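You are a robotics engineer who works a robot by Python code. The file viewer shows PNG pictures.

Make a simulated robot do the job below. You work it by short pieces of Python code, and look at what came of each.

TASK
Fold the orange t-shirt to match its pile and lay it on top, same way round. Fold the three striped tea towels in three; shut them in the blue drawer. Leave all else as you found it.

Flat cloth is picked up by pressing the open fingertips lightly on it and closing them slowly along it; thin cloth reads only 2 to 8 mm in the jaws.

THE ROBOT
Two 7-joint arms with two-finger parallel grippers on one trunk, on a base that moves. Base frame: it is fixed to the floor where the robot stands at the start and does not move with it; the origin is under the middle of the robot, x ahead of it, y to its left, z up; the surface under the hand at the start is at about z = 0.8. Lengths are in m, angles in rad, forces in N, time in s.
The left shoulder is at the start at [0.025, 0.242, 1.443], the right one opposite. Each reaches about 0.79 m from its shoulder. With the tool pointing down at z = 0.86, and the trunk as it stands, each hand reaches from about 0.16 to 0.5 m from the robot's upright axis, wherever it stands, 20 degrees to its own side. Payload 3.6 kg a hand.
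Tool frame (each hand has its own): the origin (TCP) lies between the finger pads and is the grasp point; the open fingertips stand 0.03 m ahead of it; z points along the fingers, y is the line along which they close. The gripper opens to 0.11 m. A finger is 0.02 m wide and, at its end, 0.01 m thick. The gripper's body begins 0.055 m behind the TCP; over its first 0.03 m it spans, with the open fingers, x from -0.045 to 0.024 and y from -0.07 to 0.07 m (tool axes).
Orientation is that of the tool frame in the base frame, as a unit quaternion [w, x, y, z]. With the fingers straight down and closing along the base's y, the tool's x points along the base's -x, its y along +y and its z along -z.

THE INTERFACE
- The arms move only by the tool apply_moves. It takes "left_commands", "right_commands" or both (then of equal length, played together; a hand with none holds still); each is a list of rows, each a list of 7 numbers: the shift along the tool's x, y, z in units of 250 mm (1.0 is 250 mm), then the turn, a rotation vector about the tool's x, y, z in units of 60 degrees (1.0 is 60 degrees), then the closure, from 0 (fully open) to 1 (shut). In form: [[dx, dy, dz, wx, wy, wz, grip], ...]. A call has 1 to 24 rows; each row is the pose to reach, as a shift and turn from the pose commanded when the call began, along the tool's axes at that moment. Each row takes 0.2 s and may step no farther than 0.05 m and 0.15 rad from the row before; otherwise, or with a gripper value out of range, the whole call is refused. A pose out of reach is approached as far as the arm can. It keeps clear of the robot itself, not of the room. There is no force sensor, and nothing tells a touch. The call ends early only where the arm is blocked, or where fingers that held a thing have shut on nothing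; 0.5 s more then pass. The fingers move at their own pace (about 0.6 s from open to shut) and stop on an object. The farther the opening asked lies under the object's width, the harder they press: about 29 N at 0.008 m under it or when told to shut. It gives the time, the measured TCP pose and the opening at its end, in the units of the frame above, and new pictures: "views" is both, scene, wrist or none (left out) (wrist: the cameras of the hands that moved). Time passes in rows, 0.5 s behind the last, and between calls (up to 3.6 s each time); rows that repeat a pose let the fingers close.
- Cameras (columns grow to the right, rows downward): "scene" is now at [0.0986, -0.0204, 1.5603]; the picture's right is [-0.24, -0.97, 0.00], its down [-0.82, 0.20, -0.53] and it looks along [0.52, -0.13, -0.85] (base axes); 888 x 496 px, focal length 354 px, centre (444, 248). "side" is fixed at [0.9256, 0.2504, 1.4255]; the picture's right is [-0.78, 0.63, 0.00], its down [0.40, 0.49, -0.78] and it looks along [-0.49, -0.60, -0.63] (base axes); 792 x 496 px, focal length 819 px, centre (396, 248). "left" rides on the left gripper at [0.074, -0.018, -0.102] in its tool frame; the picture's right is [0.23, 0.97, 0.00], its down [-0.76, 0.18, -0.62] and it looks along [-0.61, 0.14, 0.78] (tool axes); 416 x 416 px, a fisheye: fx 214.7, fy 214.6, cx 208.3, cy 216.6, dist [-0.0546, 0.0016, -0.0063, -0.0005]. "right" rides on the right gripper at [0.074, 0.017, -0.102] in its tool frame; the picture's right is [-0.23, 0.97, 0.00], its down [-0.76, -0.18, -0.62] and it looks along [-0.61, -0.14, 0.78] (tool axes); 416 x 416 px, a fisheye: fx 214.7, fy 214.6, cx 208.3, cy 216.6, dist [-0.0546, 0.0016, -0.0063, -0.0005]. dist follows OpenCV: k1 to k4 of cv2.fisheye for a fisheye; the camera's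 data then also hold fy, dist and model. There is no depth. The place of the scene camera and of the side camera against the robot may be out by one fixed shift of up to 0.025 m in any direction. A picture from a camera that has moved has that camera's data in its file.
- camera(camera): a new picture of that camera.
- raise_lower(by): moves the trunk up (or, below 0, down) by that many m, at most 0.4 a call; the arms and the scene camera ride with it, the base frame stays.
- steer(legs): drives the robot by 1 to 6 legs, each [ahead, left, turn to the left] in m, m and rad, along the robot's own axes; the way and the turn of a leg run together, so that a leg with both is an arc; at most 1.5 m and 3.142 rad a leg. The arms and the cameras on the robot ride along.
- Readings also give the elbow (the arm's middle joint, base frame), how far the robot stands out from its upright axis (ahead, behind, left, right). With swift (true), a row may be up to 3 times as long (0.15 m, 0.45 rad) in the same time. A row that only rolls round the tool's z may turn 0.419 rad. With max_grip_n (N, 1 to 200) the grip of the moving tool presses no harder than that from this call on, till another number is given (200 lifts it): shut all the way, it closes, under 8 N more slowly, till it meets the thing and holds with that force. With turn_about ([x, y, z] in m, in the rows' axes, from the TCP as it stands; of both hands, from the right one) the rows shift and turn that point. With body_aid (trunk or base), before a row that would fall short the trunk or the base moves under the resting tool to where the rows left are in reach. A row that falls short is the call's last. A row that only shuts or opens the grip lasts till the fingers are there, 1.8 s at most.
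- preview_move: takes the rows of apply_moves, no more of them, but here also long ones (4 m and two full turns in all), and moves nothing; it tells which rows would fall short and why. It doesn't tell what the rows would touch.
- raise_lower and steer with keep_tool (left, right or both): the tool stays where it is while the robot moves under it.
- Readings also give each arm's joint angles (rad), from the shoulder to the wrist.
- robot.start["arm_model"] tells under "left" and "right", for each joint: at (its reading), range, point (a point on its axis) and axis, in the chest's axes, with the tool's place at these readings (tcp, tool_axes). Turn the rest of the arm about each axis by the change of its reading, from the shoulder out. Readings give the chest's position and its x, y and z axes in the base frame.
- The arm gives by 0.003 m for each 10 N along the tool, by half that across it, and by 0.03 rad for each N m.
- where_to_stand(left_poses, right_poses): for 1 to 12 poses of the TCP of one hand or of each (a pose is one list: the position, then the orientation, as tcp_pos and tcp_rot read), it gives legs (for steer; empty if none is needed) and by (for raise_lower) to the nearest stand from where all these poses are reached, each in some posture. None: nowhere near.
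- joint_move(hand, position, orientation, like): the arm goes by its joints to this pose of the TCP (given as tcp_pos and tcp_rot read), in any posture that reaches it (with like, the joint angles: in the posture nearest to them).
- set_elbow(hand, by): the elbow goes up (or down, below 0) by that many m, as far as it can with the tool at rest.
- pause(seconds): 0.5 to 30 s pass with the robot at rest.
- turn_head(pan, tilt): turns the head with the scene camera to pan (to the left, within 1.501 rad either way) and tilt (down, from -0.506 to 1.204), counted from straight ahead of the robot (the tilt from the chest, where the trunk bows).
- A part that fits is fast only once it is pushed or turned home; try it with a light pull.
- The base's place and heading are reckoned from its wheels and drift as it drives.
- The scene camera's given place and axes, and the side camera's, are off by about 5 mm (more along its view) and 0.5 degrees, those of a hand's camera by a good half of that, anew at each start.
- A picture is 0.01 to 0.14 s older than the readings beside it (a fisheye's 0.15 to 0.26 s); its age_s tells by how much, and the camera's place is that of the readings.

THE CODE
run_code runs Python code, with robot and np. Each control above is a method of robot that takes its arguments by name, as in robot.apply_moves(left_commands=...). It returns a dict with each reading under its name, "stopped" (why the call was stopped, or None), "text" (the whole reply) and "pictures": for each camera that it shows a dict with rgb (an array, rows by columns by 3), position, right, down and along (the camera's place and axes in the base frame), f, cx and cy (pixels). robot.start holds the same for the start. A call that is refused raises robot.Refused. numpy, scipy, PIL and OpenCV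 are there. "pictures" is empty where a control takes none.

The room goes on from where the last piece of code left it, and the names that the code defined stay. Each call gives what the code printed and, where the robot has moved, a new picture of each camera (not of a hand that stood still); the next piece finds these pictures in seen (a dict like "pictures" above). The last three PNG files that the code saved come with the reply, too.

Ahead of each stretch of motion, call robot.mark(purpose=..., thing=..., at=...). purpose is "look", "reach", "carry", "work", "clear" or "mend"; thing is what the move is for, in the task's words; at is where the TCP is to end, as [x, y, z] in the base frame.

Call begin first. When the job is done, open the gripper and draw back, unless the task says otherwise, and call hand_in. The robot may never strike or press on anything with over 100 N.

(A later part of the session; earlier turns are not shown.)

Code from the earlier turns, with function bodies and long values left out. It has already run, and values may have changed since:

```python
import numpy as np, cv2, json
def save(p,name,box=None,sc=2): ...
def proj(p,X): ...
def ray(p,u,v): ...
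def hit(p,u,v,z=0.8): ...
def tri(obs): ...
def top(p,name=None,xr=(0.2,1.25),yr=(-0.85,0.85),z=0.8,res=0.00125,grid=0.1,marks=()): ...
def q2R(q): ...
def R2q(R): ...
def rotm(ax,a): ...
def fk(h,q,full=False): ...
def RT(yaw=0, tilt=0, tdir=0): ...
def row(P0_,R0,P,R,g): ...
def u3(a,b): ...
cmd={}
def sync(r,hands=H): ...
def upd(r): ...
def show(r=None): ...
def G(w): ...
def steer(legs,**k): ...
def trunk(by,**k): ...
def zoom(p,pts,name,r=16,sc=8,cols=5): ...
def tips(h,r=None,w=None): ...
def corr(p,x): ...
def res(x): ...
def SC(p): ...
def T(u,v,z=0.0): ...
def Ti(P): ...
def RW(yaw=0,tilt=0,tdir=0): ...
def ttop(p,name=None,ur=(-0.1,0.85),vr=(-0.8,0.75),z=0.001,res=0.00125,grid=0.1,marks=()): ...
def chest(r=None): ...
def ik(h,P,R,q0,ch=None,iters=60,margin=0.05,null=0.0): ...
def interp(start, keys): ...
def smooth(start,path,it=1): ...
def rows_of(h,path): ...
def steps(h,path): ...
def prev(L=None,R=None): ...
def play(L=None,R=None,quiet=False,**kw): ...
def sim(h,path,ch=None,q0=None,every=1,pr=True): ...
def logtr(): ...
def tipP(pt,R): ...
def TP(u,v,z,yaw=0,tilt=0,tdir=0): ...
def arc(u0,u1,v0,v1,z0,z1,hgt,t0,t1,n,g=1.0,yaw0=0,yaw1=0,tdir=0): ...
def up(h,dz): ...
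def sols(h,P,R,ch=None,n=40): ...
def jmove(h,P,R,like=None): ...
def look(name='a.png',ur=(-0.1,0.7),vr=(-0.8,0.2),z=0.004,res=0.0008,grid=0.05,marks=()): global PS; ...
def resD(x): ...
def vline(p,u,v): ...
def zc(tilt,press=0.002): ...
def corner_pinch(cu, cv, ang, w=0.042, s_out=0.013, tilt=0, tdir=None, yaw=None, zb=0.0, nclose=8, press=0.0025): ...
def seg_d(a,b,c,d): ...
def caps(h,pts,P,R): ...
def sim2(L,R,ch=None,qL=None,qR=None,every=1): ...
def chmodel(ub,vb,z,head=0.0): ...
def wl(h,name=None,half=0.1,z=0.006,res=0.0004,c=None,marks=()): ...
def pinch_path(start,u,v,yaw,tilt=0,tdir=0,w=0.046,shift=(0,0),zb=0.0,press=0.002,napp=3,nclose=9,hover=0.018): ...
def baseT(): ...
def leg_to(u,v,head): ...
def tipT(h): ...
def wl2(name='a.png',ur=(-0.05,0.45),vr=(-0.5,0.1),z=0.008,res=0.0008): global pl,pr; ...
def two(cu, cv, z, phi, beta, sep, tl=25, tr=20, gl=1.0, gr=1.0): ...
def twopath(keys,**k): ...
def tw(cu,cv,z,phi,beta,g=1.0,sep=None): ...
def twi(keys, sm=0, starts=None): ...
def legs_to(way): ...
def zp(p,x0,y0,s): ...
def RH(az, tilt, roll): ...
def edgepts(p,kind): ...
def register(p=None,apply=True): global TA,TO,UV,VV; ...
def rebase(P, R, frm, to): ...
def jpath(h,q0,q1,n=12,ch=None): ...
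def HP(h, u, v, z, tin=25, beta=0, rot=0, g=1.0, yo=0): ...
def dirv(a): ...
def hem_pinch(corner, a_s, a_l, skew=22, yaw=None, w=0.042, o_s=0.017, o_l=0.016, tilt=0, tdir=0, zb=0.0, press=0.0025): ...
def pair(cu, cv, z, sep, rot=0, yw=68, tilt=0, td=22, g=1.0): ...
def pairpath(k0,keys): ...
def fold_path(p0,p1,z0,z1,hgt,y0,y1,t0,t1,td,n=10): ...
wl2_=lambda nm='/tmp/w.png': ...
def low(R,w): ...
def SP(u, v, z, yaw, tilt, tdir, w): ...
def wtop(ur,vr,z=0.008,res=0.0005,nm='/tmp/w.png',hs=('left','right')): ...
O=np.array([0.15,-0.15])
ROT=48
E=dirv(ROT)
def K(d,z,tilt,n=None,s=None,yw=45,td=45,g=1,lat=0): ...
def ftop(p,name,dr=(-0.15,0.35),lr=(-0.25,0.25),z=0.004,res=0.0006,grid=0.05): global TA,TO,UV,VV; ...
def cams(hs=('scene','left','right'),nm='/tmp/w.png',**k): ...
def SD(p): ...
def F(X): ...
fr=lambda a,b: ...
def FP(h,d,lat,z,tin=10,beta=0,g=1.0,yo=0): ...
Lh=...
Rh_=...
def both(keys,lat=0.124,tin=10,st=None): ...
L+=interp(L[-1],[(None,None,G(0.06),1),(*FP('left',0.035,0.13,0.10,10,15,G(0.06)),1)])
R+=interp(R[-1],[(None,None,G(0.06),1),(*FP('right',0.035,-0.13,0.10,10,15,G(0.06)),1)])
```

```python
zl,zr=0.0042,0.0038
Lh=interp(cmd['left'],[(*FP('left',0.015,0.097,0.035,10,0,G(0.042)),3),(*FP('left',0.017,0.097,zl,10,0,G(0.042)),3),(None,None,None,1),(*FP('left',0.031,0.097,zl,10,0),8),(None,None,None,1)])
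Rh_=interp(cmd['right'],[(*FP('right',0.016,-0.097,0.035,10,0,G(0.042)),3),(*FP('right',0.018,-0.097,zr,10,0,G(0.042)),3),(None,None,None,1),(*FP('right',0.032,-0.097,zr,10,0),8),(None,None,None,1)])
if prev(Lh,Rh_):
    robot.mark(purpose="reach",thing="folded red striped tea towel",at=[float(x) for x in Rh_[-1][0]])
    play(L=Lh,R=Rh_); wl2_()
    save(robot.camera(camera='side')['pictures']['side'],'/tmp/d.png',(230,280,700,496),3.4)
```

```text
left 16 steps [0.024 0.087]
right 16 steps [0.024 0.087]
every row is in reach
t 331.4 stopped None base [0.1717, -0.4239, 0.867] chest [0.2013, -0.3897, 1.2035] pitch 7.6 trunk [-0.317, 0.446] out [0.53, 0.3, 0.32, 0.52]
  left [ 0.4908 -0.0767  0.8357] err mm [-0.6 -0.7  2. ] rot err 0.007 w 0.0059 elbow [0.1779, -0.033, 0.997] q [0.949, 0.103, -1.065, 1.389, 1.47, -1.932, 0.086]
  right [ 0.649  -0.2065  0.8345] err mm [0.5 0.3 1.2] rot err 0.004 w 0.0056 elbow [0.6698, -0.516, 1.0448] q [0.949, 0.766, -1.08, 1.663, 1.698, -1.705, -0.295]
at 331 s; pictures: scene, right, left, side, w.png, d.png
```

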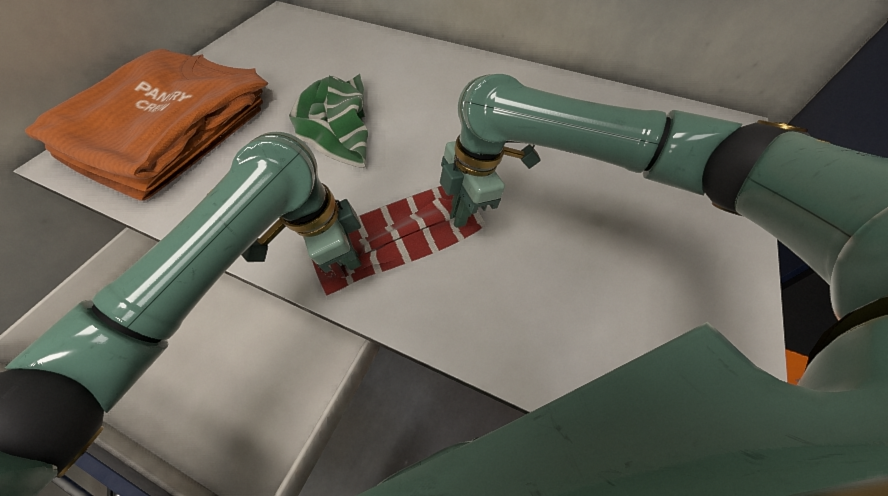

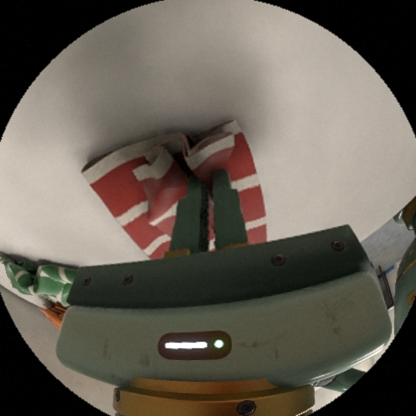

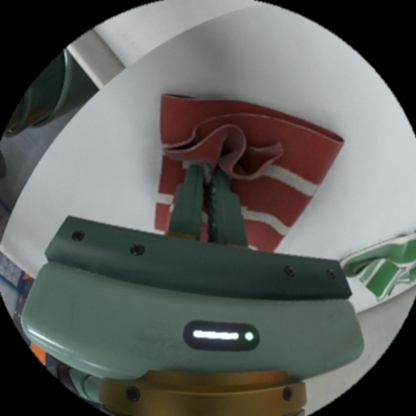

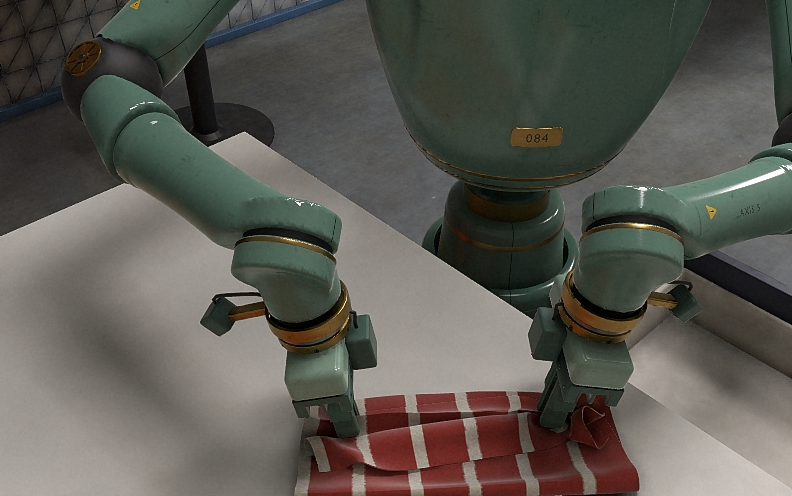

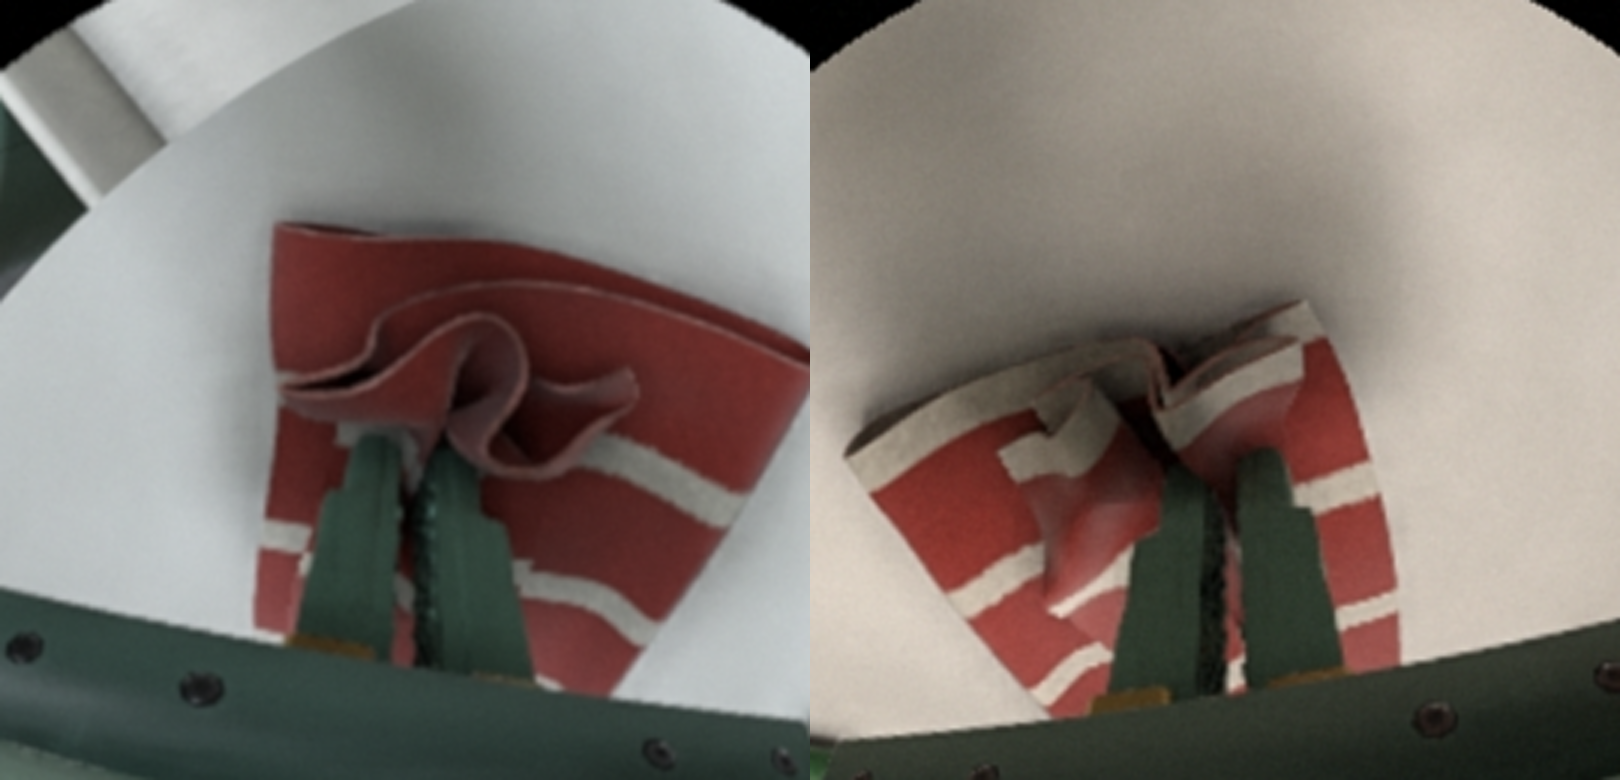

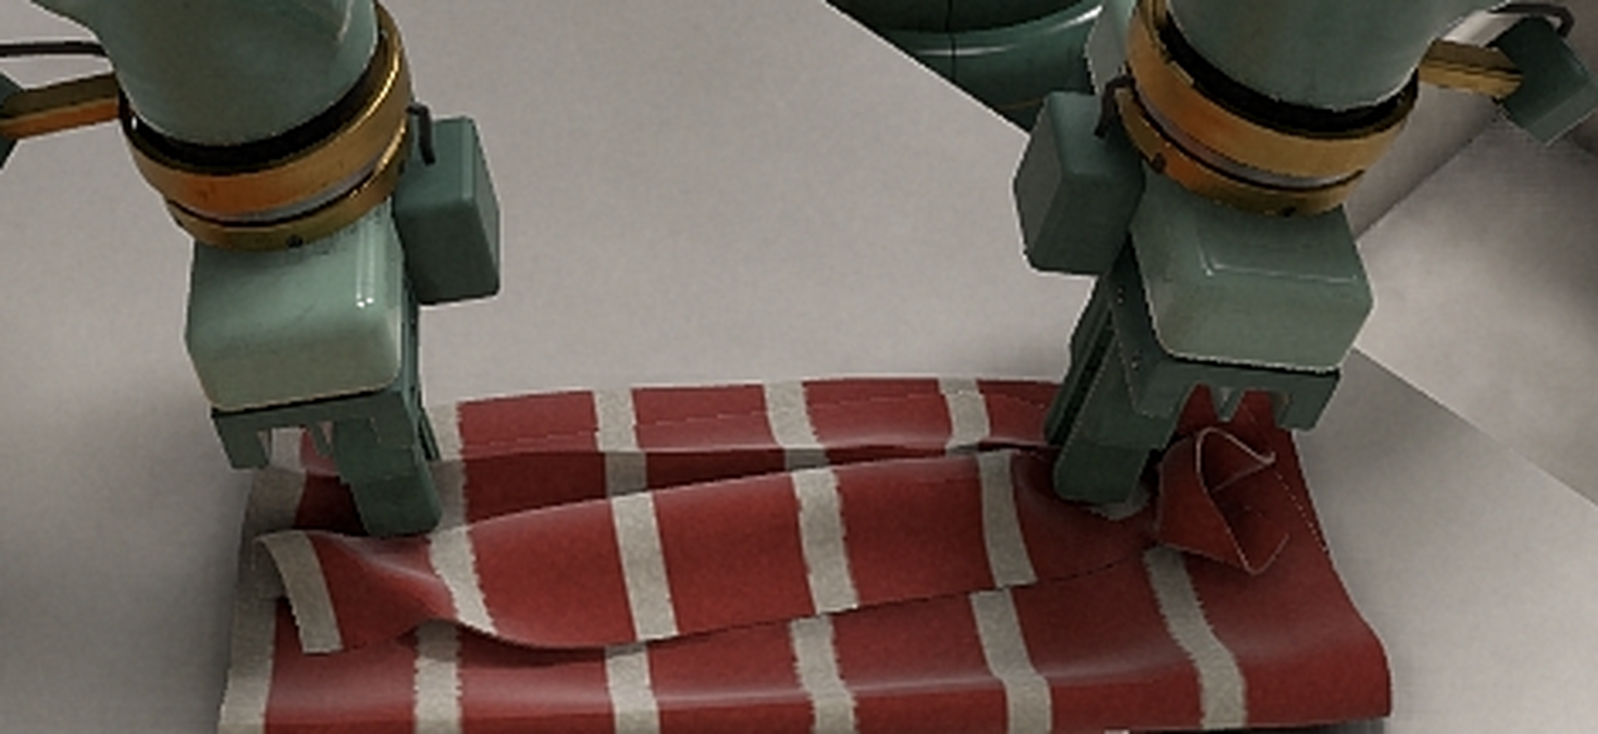

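```python
L,R=both([(0.04,0.06,0,2),(0.05,0.17,15,4)],lat=0.099)
robot.mark(purpose="carry",thing="folded red striped tea towel",at=[float(x) for x in R[-1][0]])
play(L=L,R=R); wl2_()
save(robot.camera(camera='side')['pictures']['side'],'/tmp/d.png',(230,180,700,496),3.2)
```

```text
t 333.6 stopped None base [0.1717, -0.4239, 0.867] chest [0.2021, -0.389, 1.204] pitch 7.6 trunk [-0.317, 0.446] out [0.53, 0.3, 0.33, 0.55]
  left [ 0.4963 -0.0662  0.9979] err mm [-0.9 -0.2 -0.6] rot err 0.003 w 0.002 elbow [0.1913, 0.0129, 1.0648] q [1.208, 0.166, -1.059, 1.74, 1.684, -2.231, 0.469]
  right [ 0.6568 -0.1993  0.9988] err mm [0.1 0.9 0.3] rot err 0.004 w 0.0056 elbow [0.6998, -0.5359, 1.115] q [1.201, 0.922, -1.014, 2.012, 1.827, -1.85, -0.04]
at 334 s; pictures: scene, right, left, side, w.png, d.png
```

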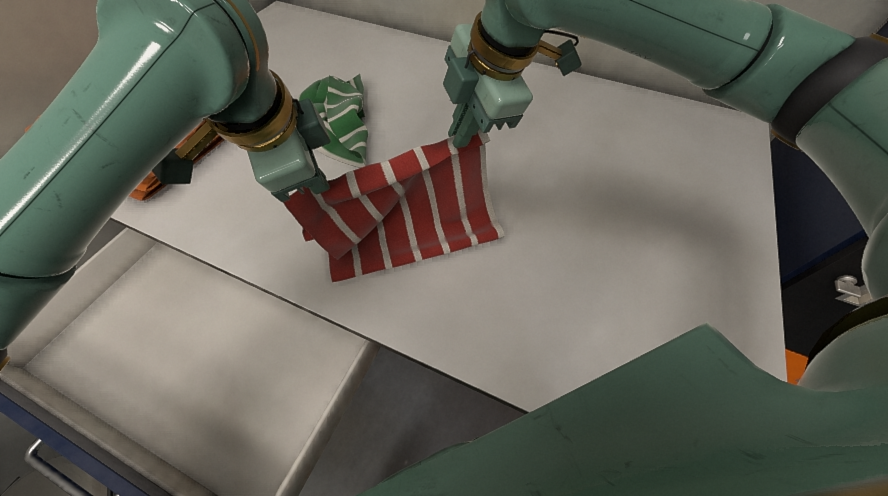

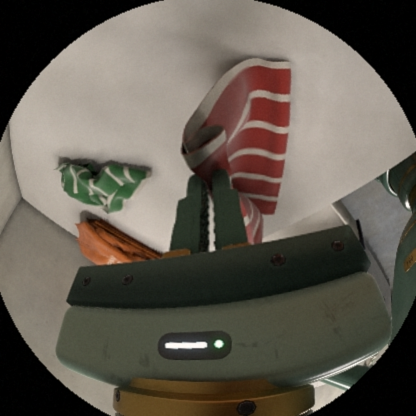

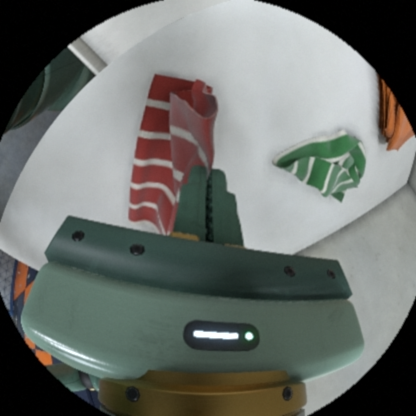

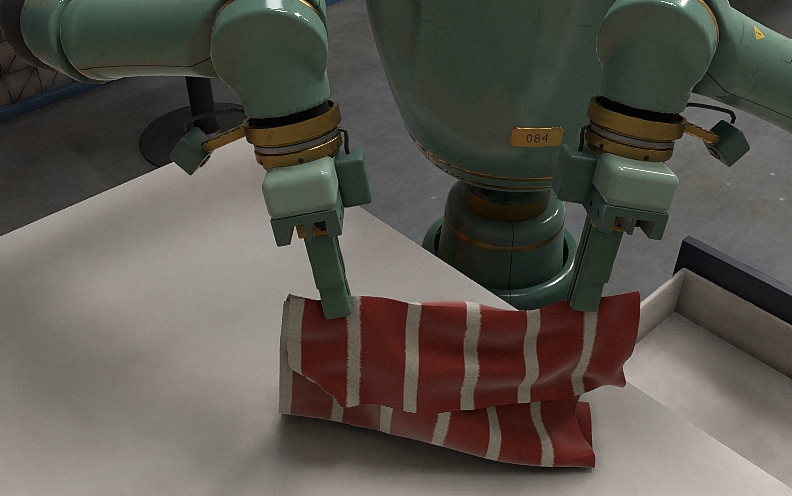

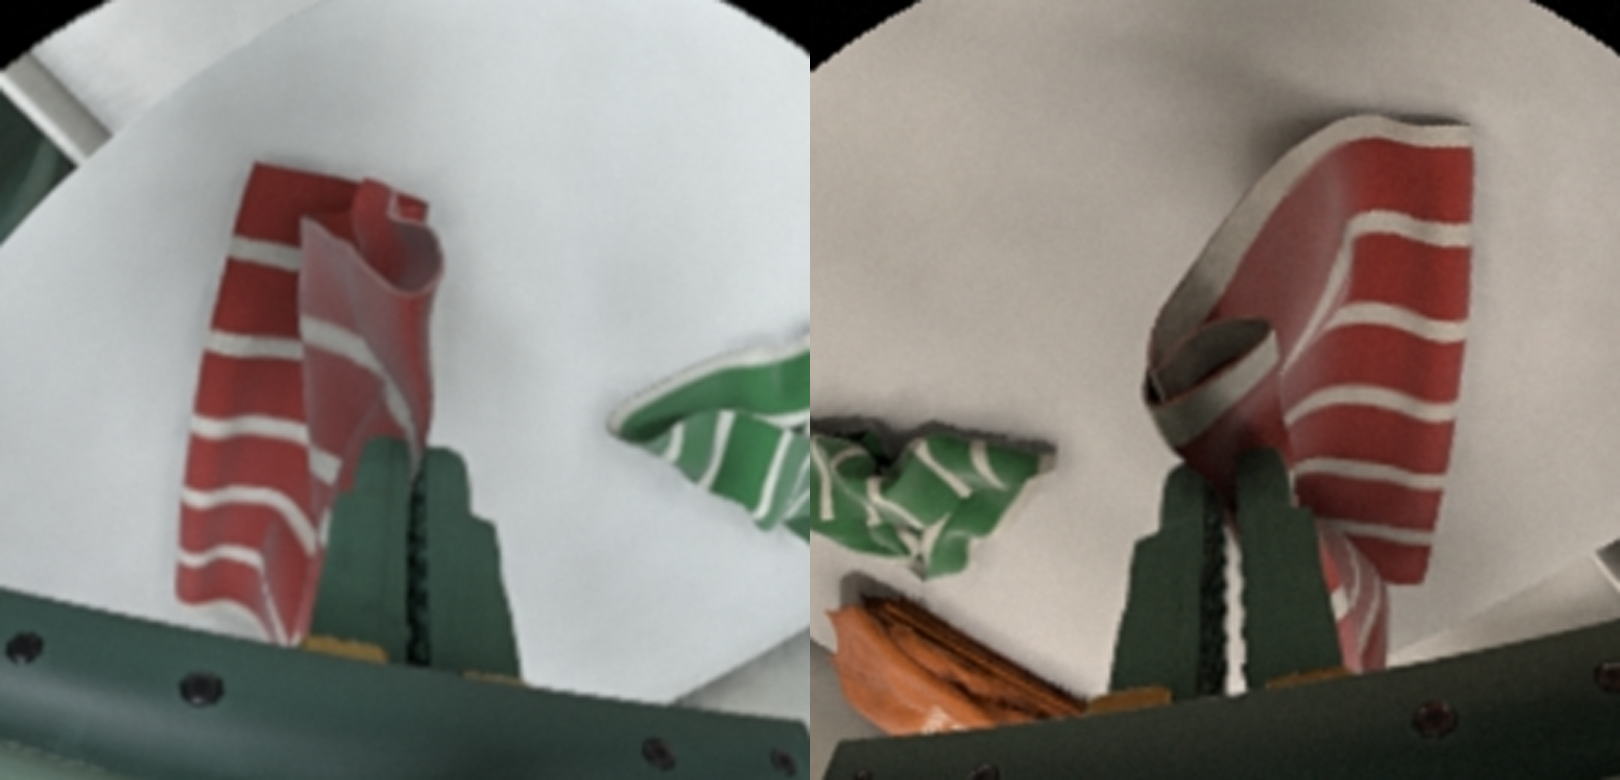

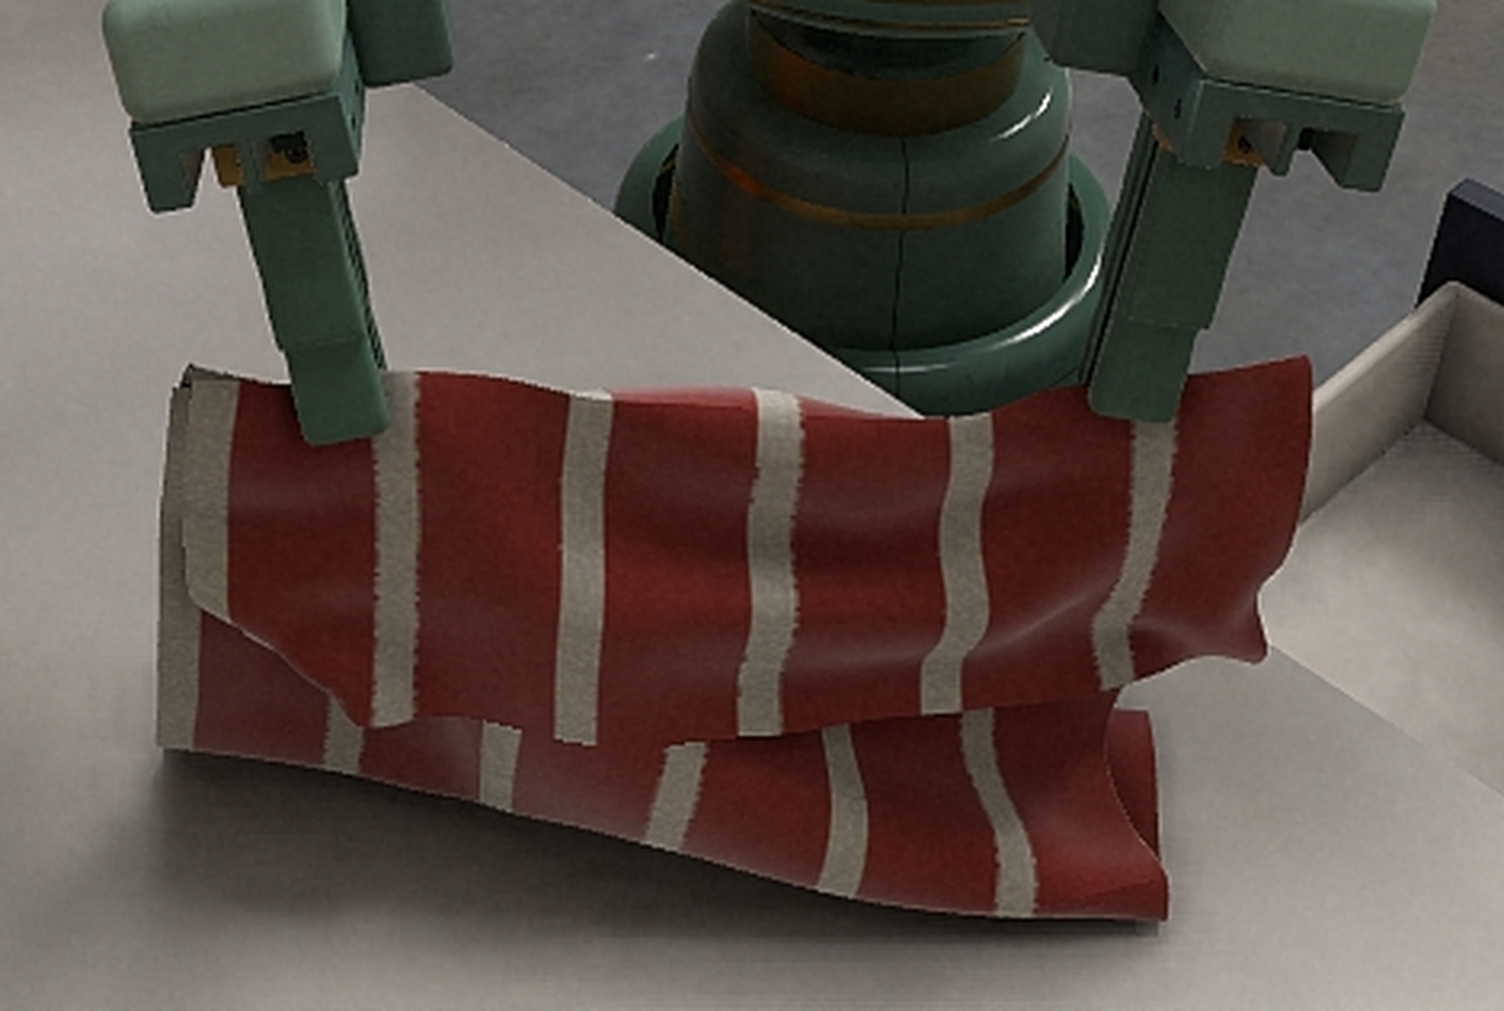

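```python
def both2(kl,kr,tin=12,it=1):
    L=interp(cmd['left'],[(*FP('left',k[0],k[1],k[2],tin,k[3],k[5] if len(k)>5 else 1.0),k[4]) for k in kl]); R=interp(cmd['right'],[(*FP('right',k[0],k[1],k[2],tin,k[3],k[5] if len(k)>5 else 1.0),k[4]) for k in kr])
    return smooth(cmd['left'],L,it),smooth(cmd['right'],R,it)
L,R=both2([(0.03,0.08,0.30,10,3),(-0.10,0.04,0.365,0,4)],[(0.03,-0.118,0.28,10,3),(-0.11,-0.155,0.325,0,4)],tin=18)
if prev(L,R):
    robot.mark(purpose="mend",thing="red striped tea towel: lay it out again",at=[float(x) for x in R[-1][0]])
    play(L=L,R=R)
```

```text
left 7 steps [0.044 0.055]
right 7 steps [0.038 0.055]
every row is in reach
t 335.9 stopped None base [0.1717, -0.4238, 0.867] chest [0.2021, -0.3888, 1.204] pitch 7.6 trunk [-0.317, 0.446] out [0.44, 0.3, 0.31, 0.61]
  left [ 0.4472 -0.2103  1.1926] err mm [-0.4  0.  -0.9] rot err 0.004 w 0.002 elbow [0.2329, 0.0171, 1.237] q [1.772, 0.072, -1.063, 1.827, 2.466, -2.168, 0.988]
  right [ 0.6047 -0.3552  1.1534] err mm [ 0.1  0.2 -0.1] rot err 0.003 w 0.0056 elbow [0.6871, -0.6519, 1.2089] q [1.606, 1.349, -0.951, 2.241, 2.817, -2.138, 0.171]
at 336 s; pictures: scene, right, left, side
```

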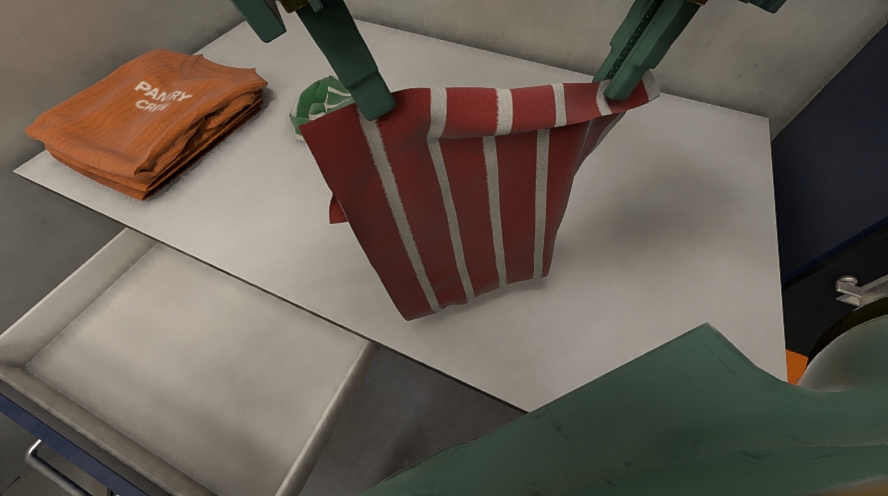

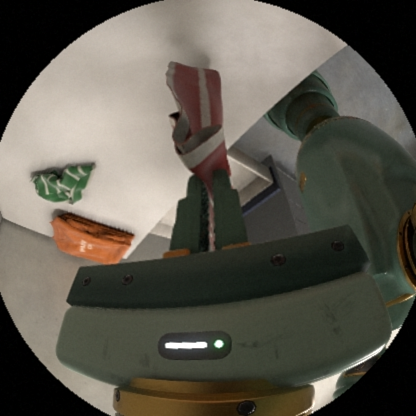

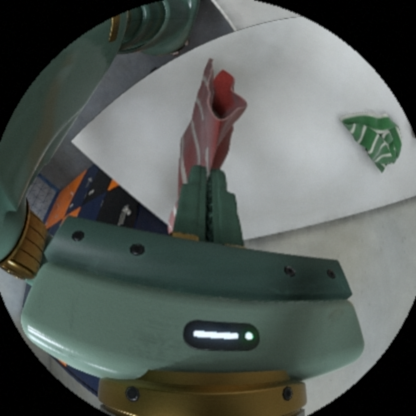

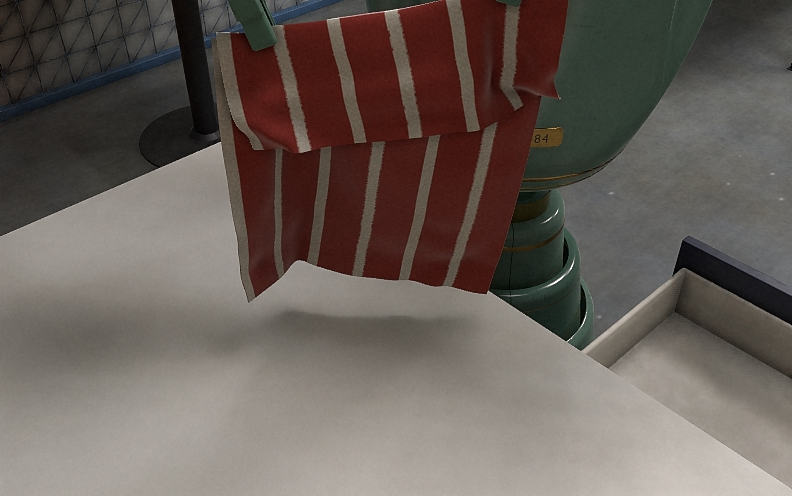

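```python
L,R=both2([(-0.095,0.04,0.325,5,2),(0.0,0.04,0.22,12,4),(0.12,0.04,0.125,20,4),(0.165,0.04,0.112,22,2),(0.148,0.04,0.06,25,3)],[(-0.11,-0.157,0.287,5,2),(-0.015,-0.157,0.19,12,4),(0.095,-0.157,0.118,20,4),(0.135,-0.157,0.112,22,2),(0.118,-0.157,0.06,25,3)],tin=6)
L+=interp(L[-1],[(None,None,G(0.042),1),(*FP('left',0.12,0.05,0.11,6,15,G(0.042)),2)]); R+=interp(R[-1],[(None,None,G(0.042),1),(*FP('right',0.10,-0.165,0.11,6,15,G(0.042)),2)])
if prev(L,R):
    robot.mark(purpose="mend",thing="red striped tea towel: lay it out again",at=[float(x) for x in R[-1][0]])
    play(L=L,R=R); cams(hs=('scene','side'),res=0.0006,z=0.003,dr=(-0.2,0.3),lr=(-0.27,0.17),grid=0.05)
```

```text
left 18 steps [0.038 0.113]
right 18 steps [0.033 0.113]
every row is in reach
t 343.8 stopped None base [0.1717, -0.4239, 0.867] chest [0.202, -0.3894, 1.2043] pitch 7.6 trunk [-0.317, 0.446] out [0.59, 0.3, 0.3, 0.55]
  left [ 0.5797 -0.0452  0.9384] err mm [-1.6  0.2 -0.4] rot err 0.008 w 0.0419 elbow [0.2481, -0.0332, 1.0761] q [1.244, -0.066, -1.134, 1.192, 1.384, -1.899, 0.098]
  right [ 0.7376 -0.2024  0.9392] err mm [-0.1  0.7  0.4] rot err 0.004 w 0.0422 elbow [0.6928, -0.5391, 1.095] q [1.101, 0.906, -0.998, 1.737, 1.667, -1.723, -0.358]
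at 344 s; pictures: scene, right, left, side, w.png
```

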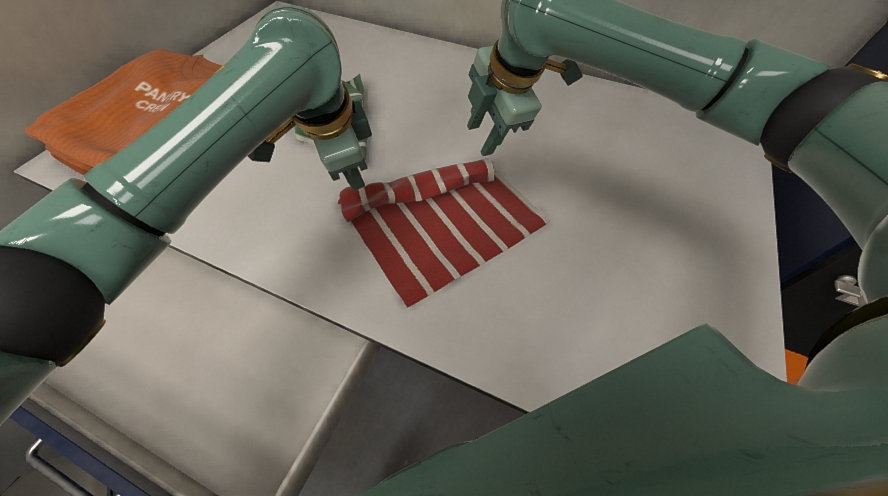

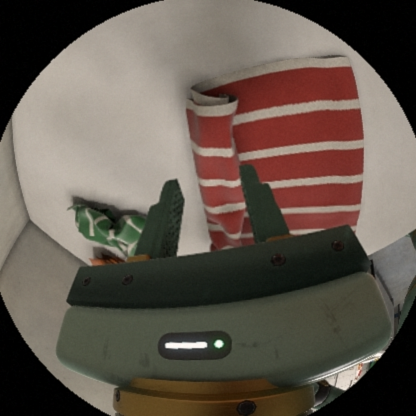

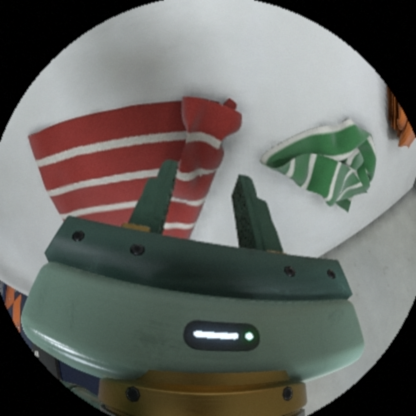

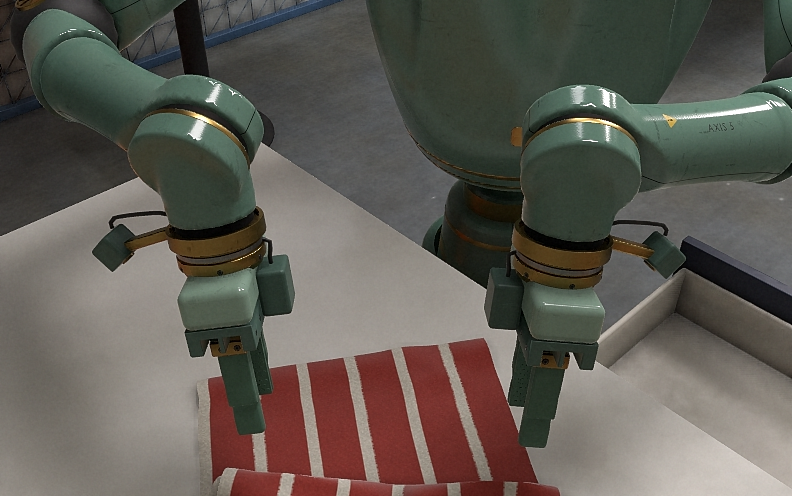

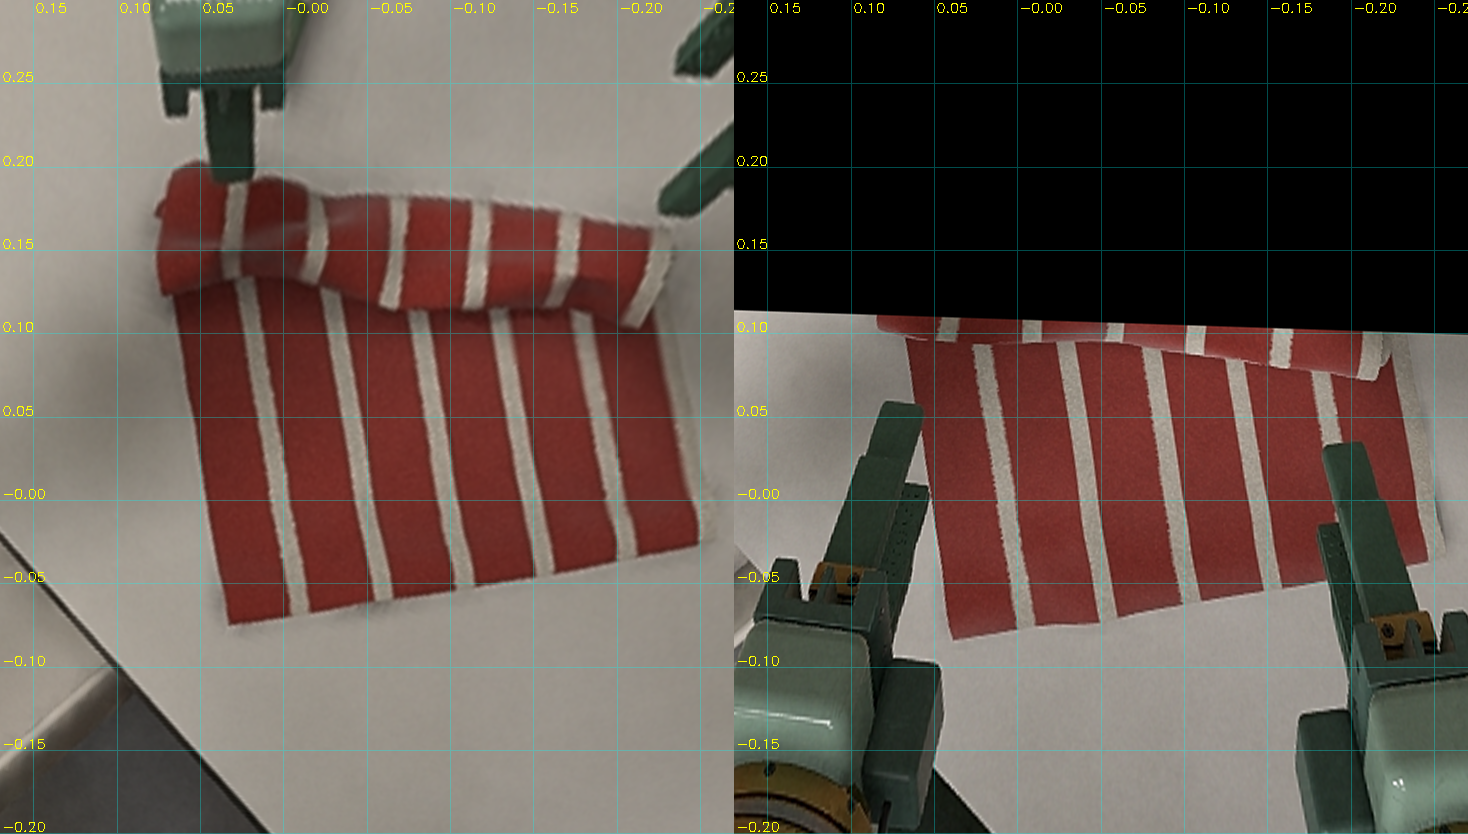

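```python
a=robot.camera(camera='left')['pictures']['left']['rgb'][70:200,130:270]; b=robot.camera(camera='right')['pictures']['right']['rgb'][50:180,150:290]
save(np.hstack([a,b]),'/tmp/z.png',None,6)
cams(hs=('left','right'),res=0.0006,z=0.003,dr=(-0.12,0.25),lr=(-0.29,0.12),grid=0.025)
```

```text
at 344 s; pictures: z.png, w.png
```

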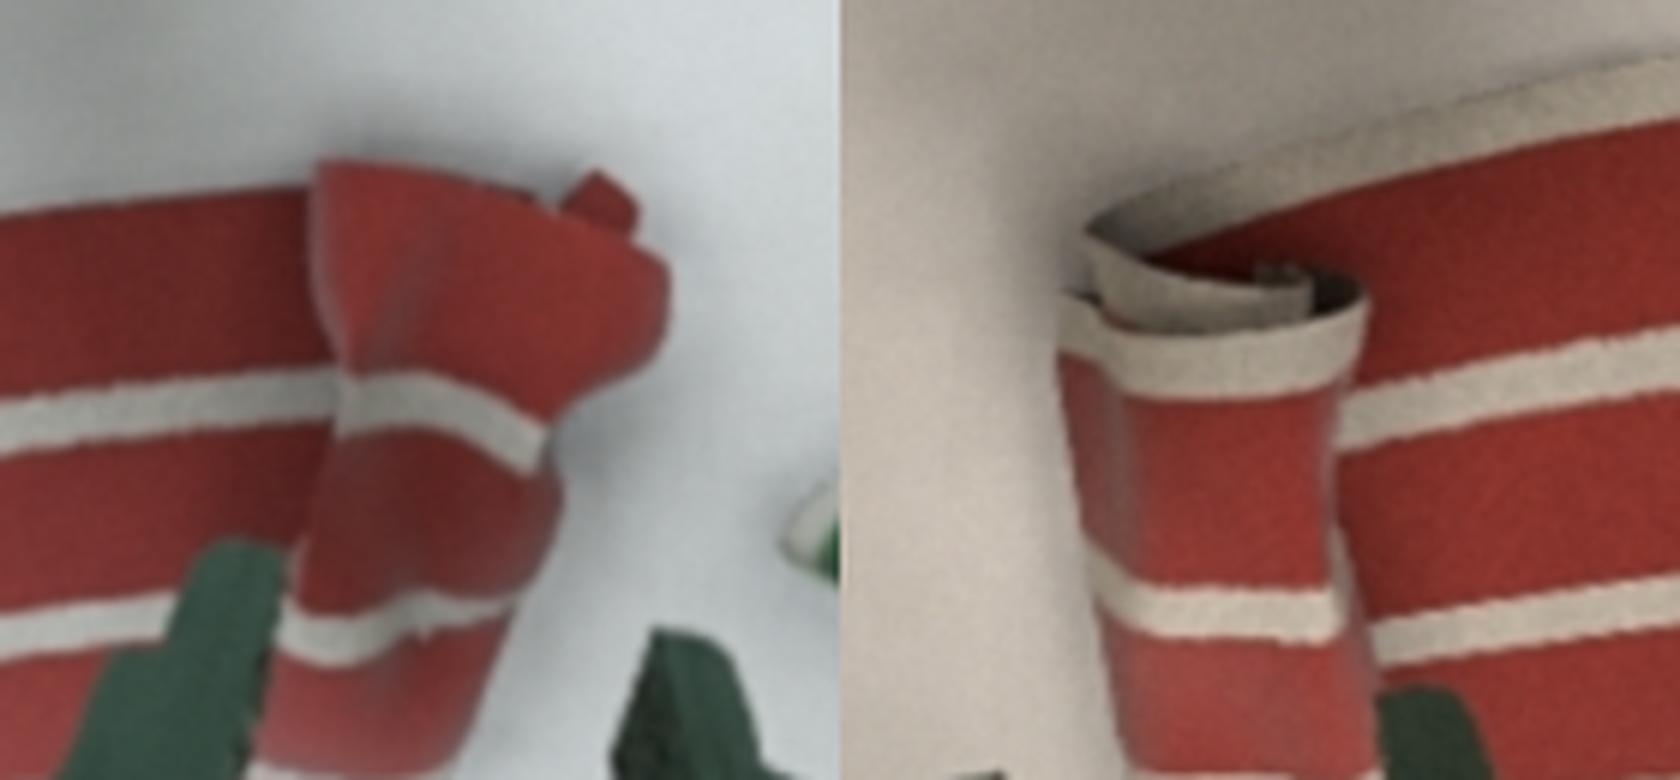

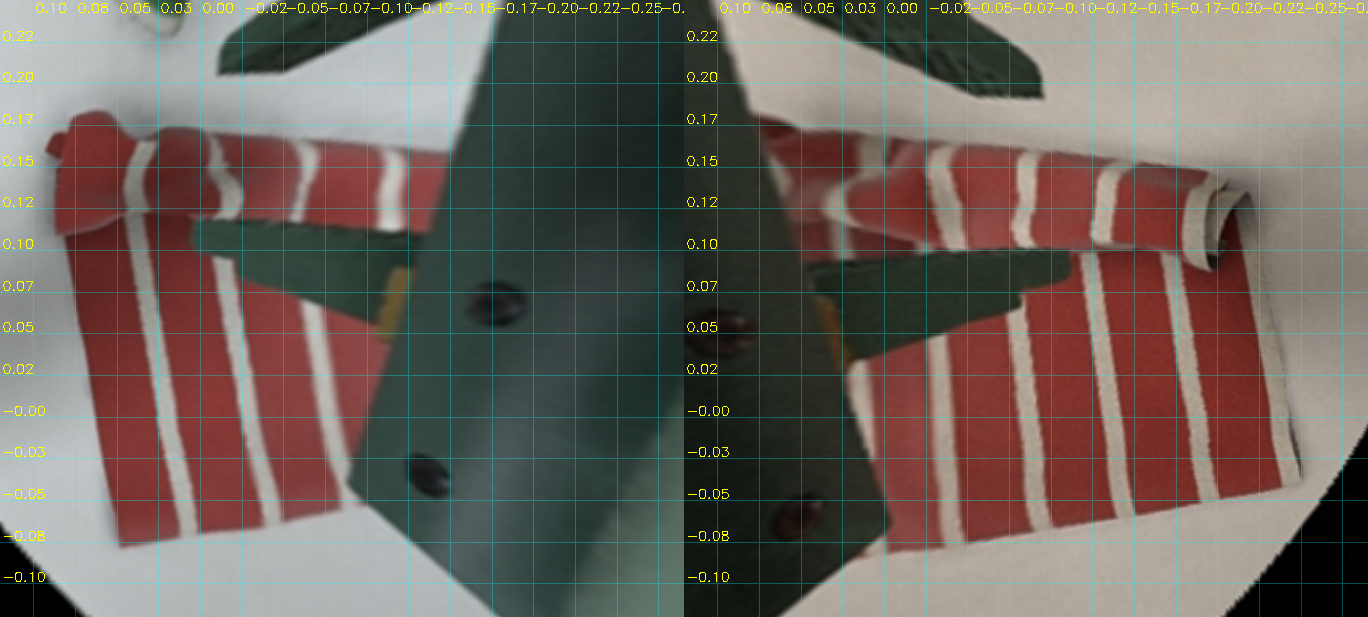

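```python
O=O+(-0.059)*E+(-0.102)*dirv(ROT+90); ROT=57.3; E=dirv(ROT); g42=G(0.042)
L,R=both2([(0.11,0.124,0.04,0,3,g42),(0.11,0.124,0.011,0,2,g42),(0.143,0.124,0.009,0,4,g42)],[(0.085,-0.124,0.04,0,3,g42),(0.085,-0.124,0.010,0,2,g42),(0.143,-0.124,0.008,0,4,g42)],tin=3)
if prev(L,R):
    robot.mark(purpose="reach",thing="one-third line of the red striped tea towel",at=[float(x) for x in R[-1][0]])
    play(L=L,R=R); cams(hs=('left','right','side'),res=0.0006,z=0.002,dr=(-0.05,0.27),lr=(-0.19,0.19),grid=0.025)
```

```text
left 9 steps [0.036 0.105]
right 9 steps [0.031 0.103]
every row is in reach
t 346.1 stopped None base [0.1717, -0.4239, 0.867] chest [0.202, -0.3895, 1.2043] pitch 7.6 trunk [-0.317, 0.446] out [0.61, 0.3, 0.3, 0.5]
  left [ 0.5541 -0.0894  0.8391] err mm [-0.9 -0.2  0.1] rot err 0.001 w 0.0419 elbow [0.2559, -0.0711, 1.0441] q [1.119, -0.166, -1.169, 0.953, 1.438, -1.869, 0.176]
  right [ 0.7715 -0.2172  0.8386] err mm [0.7 0.5 0.6] rot err 0.005 w 0.0422 elbow [0.6781, -0.491, 1.0661] q [1.073, 0.724, -1.059, 1.257, 1.723, -1.777, -0.761]
at 346 s; pictures: scene, right, left, side, w.png
```

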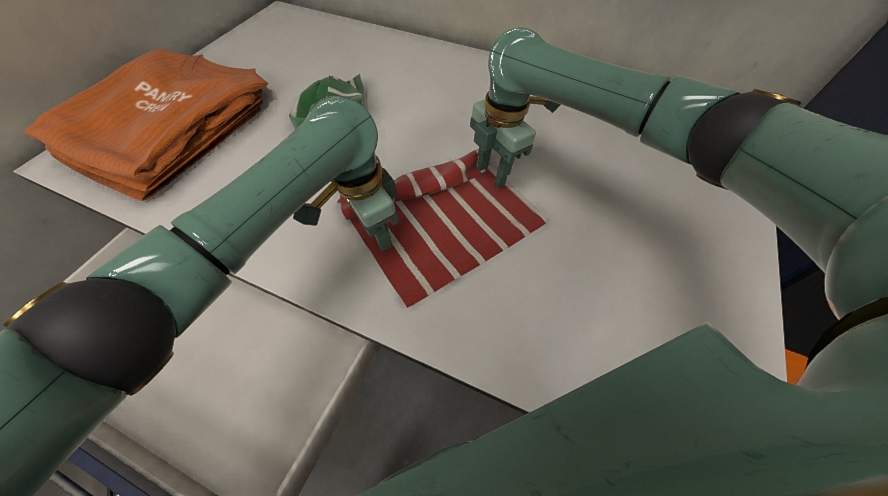

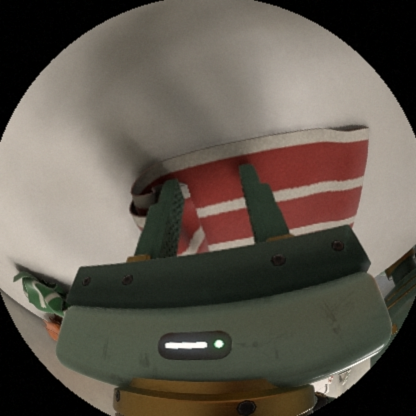

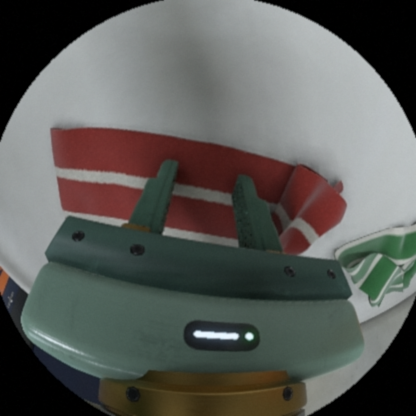

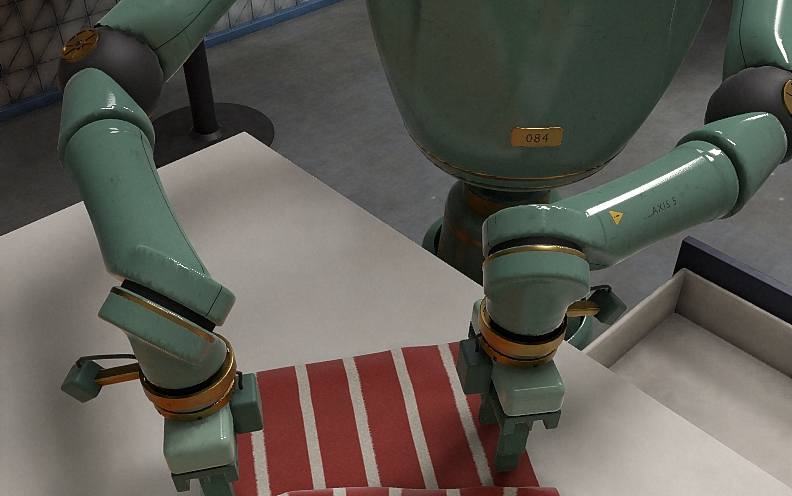

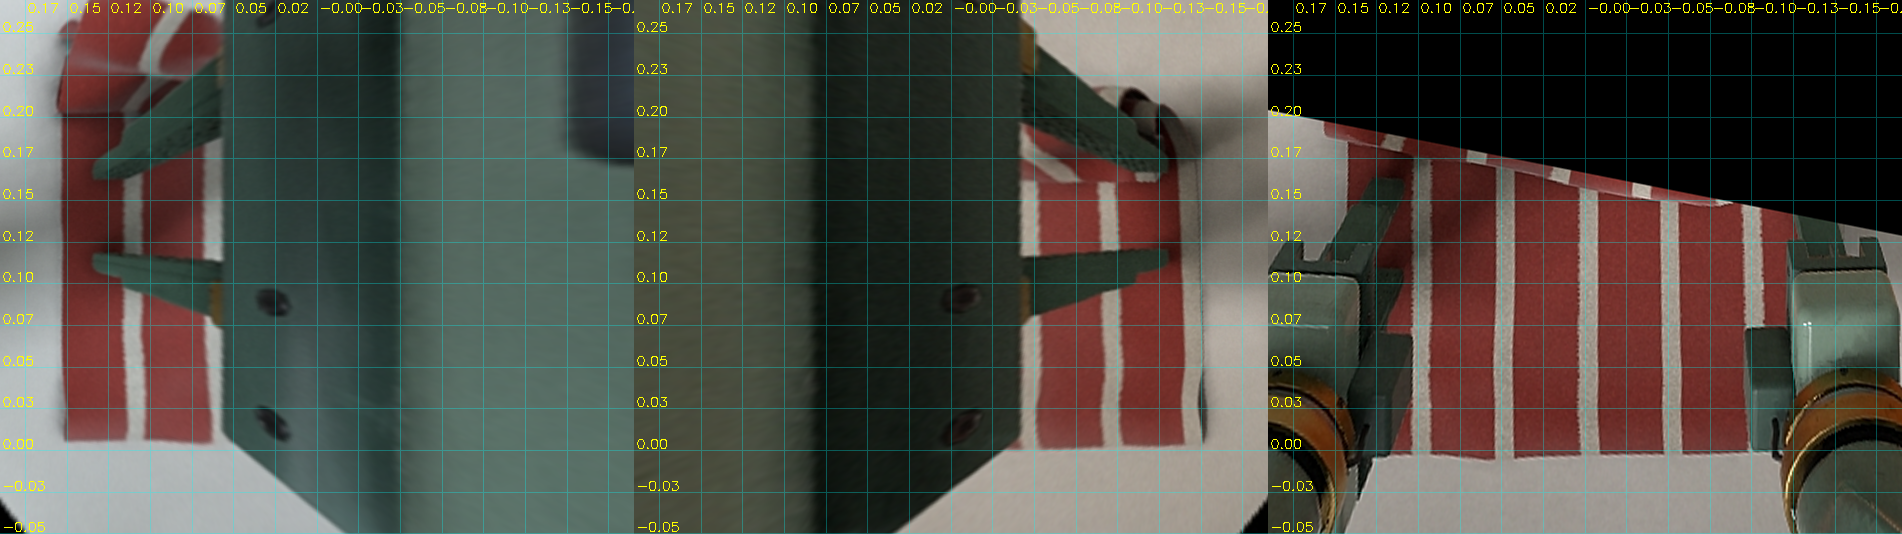

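```python
save(robot.camera(camera='right')['pictures']['right']['rgb'][130:270,110:290],'/tmp/z.png',None,6)
save(robot.camera(camera='scene')['pictures']['scene'],'/tmp/s.png',(420,110,560,230),7)
```

```text
at 346 s; pictures: z.png, s.png
```

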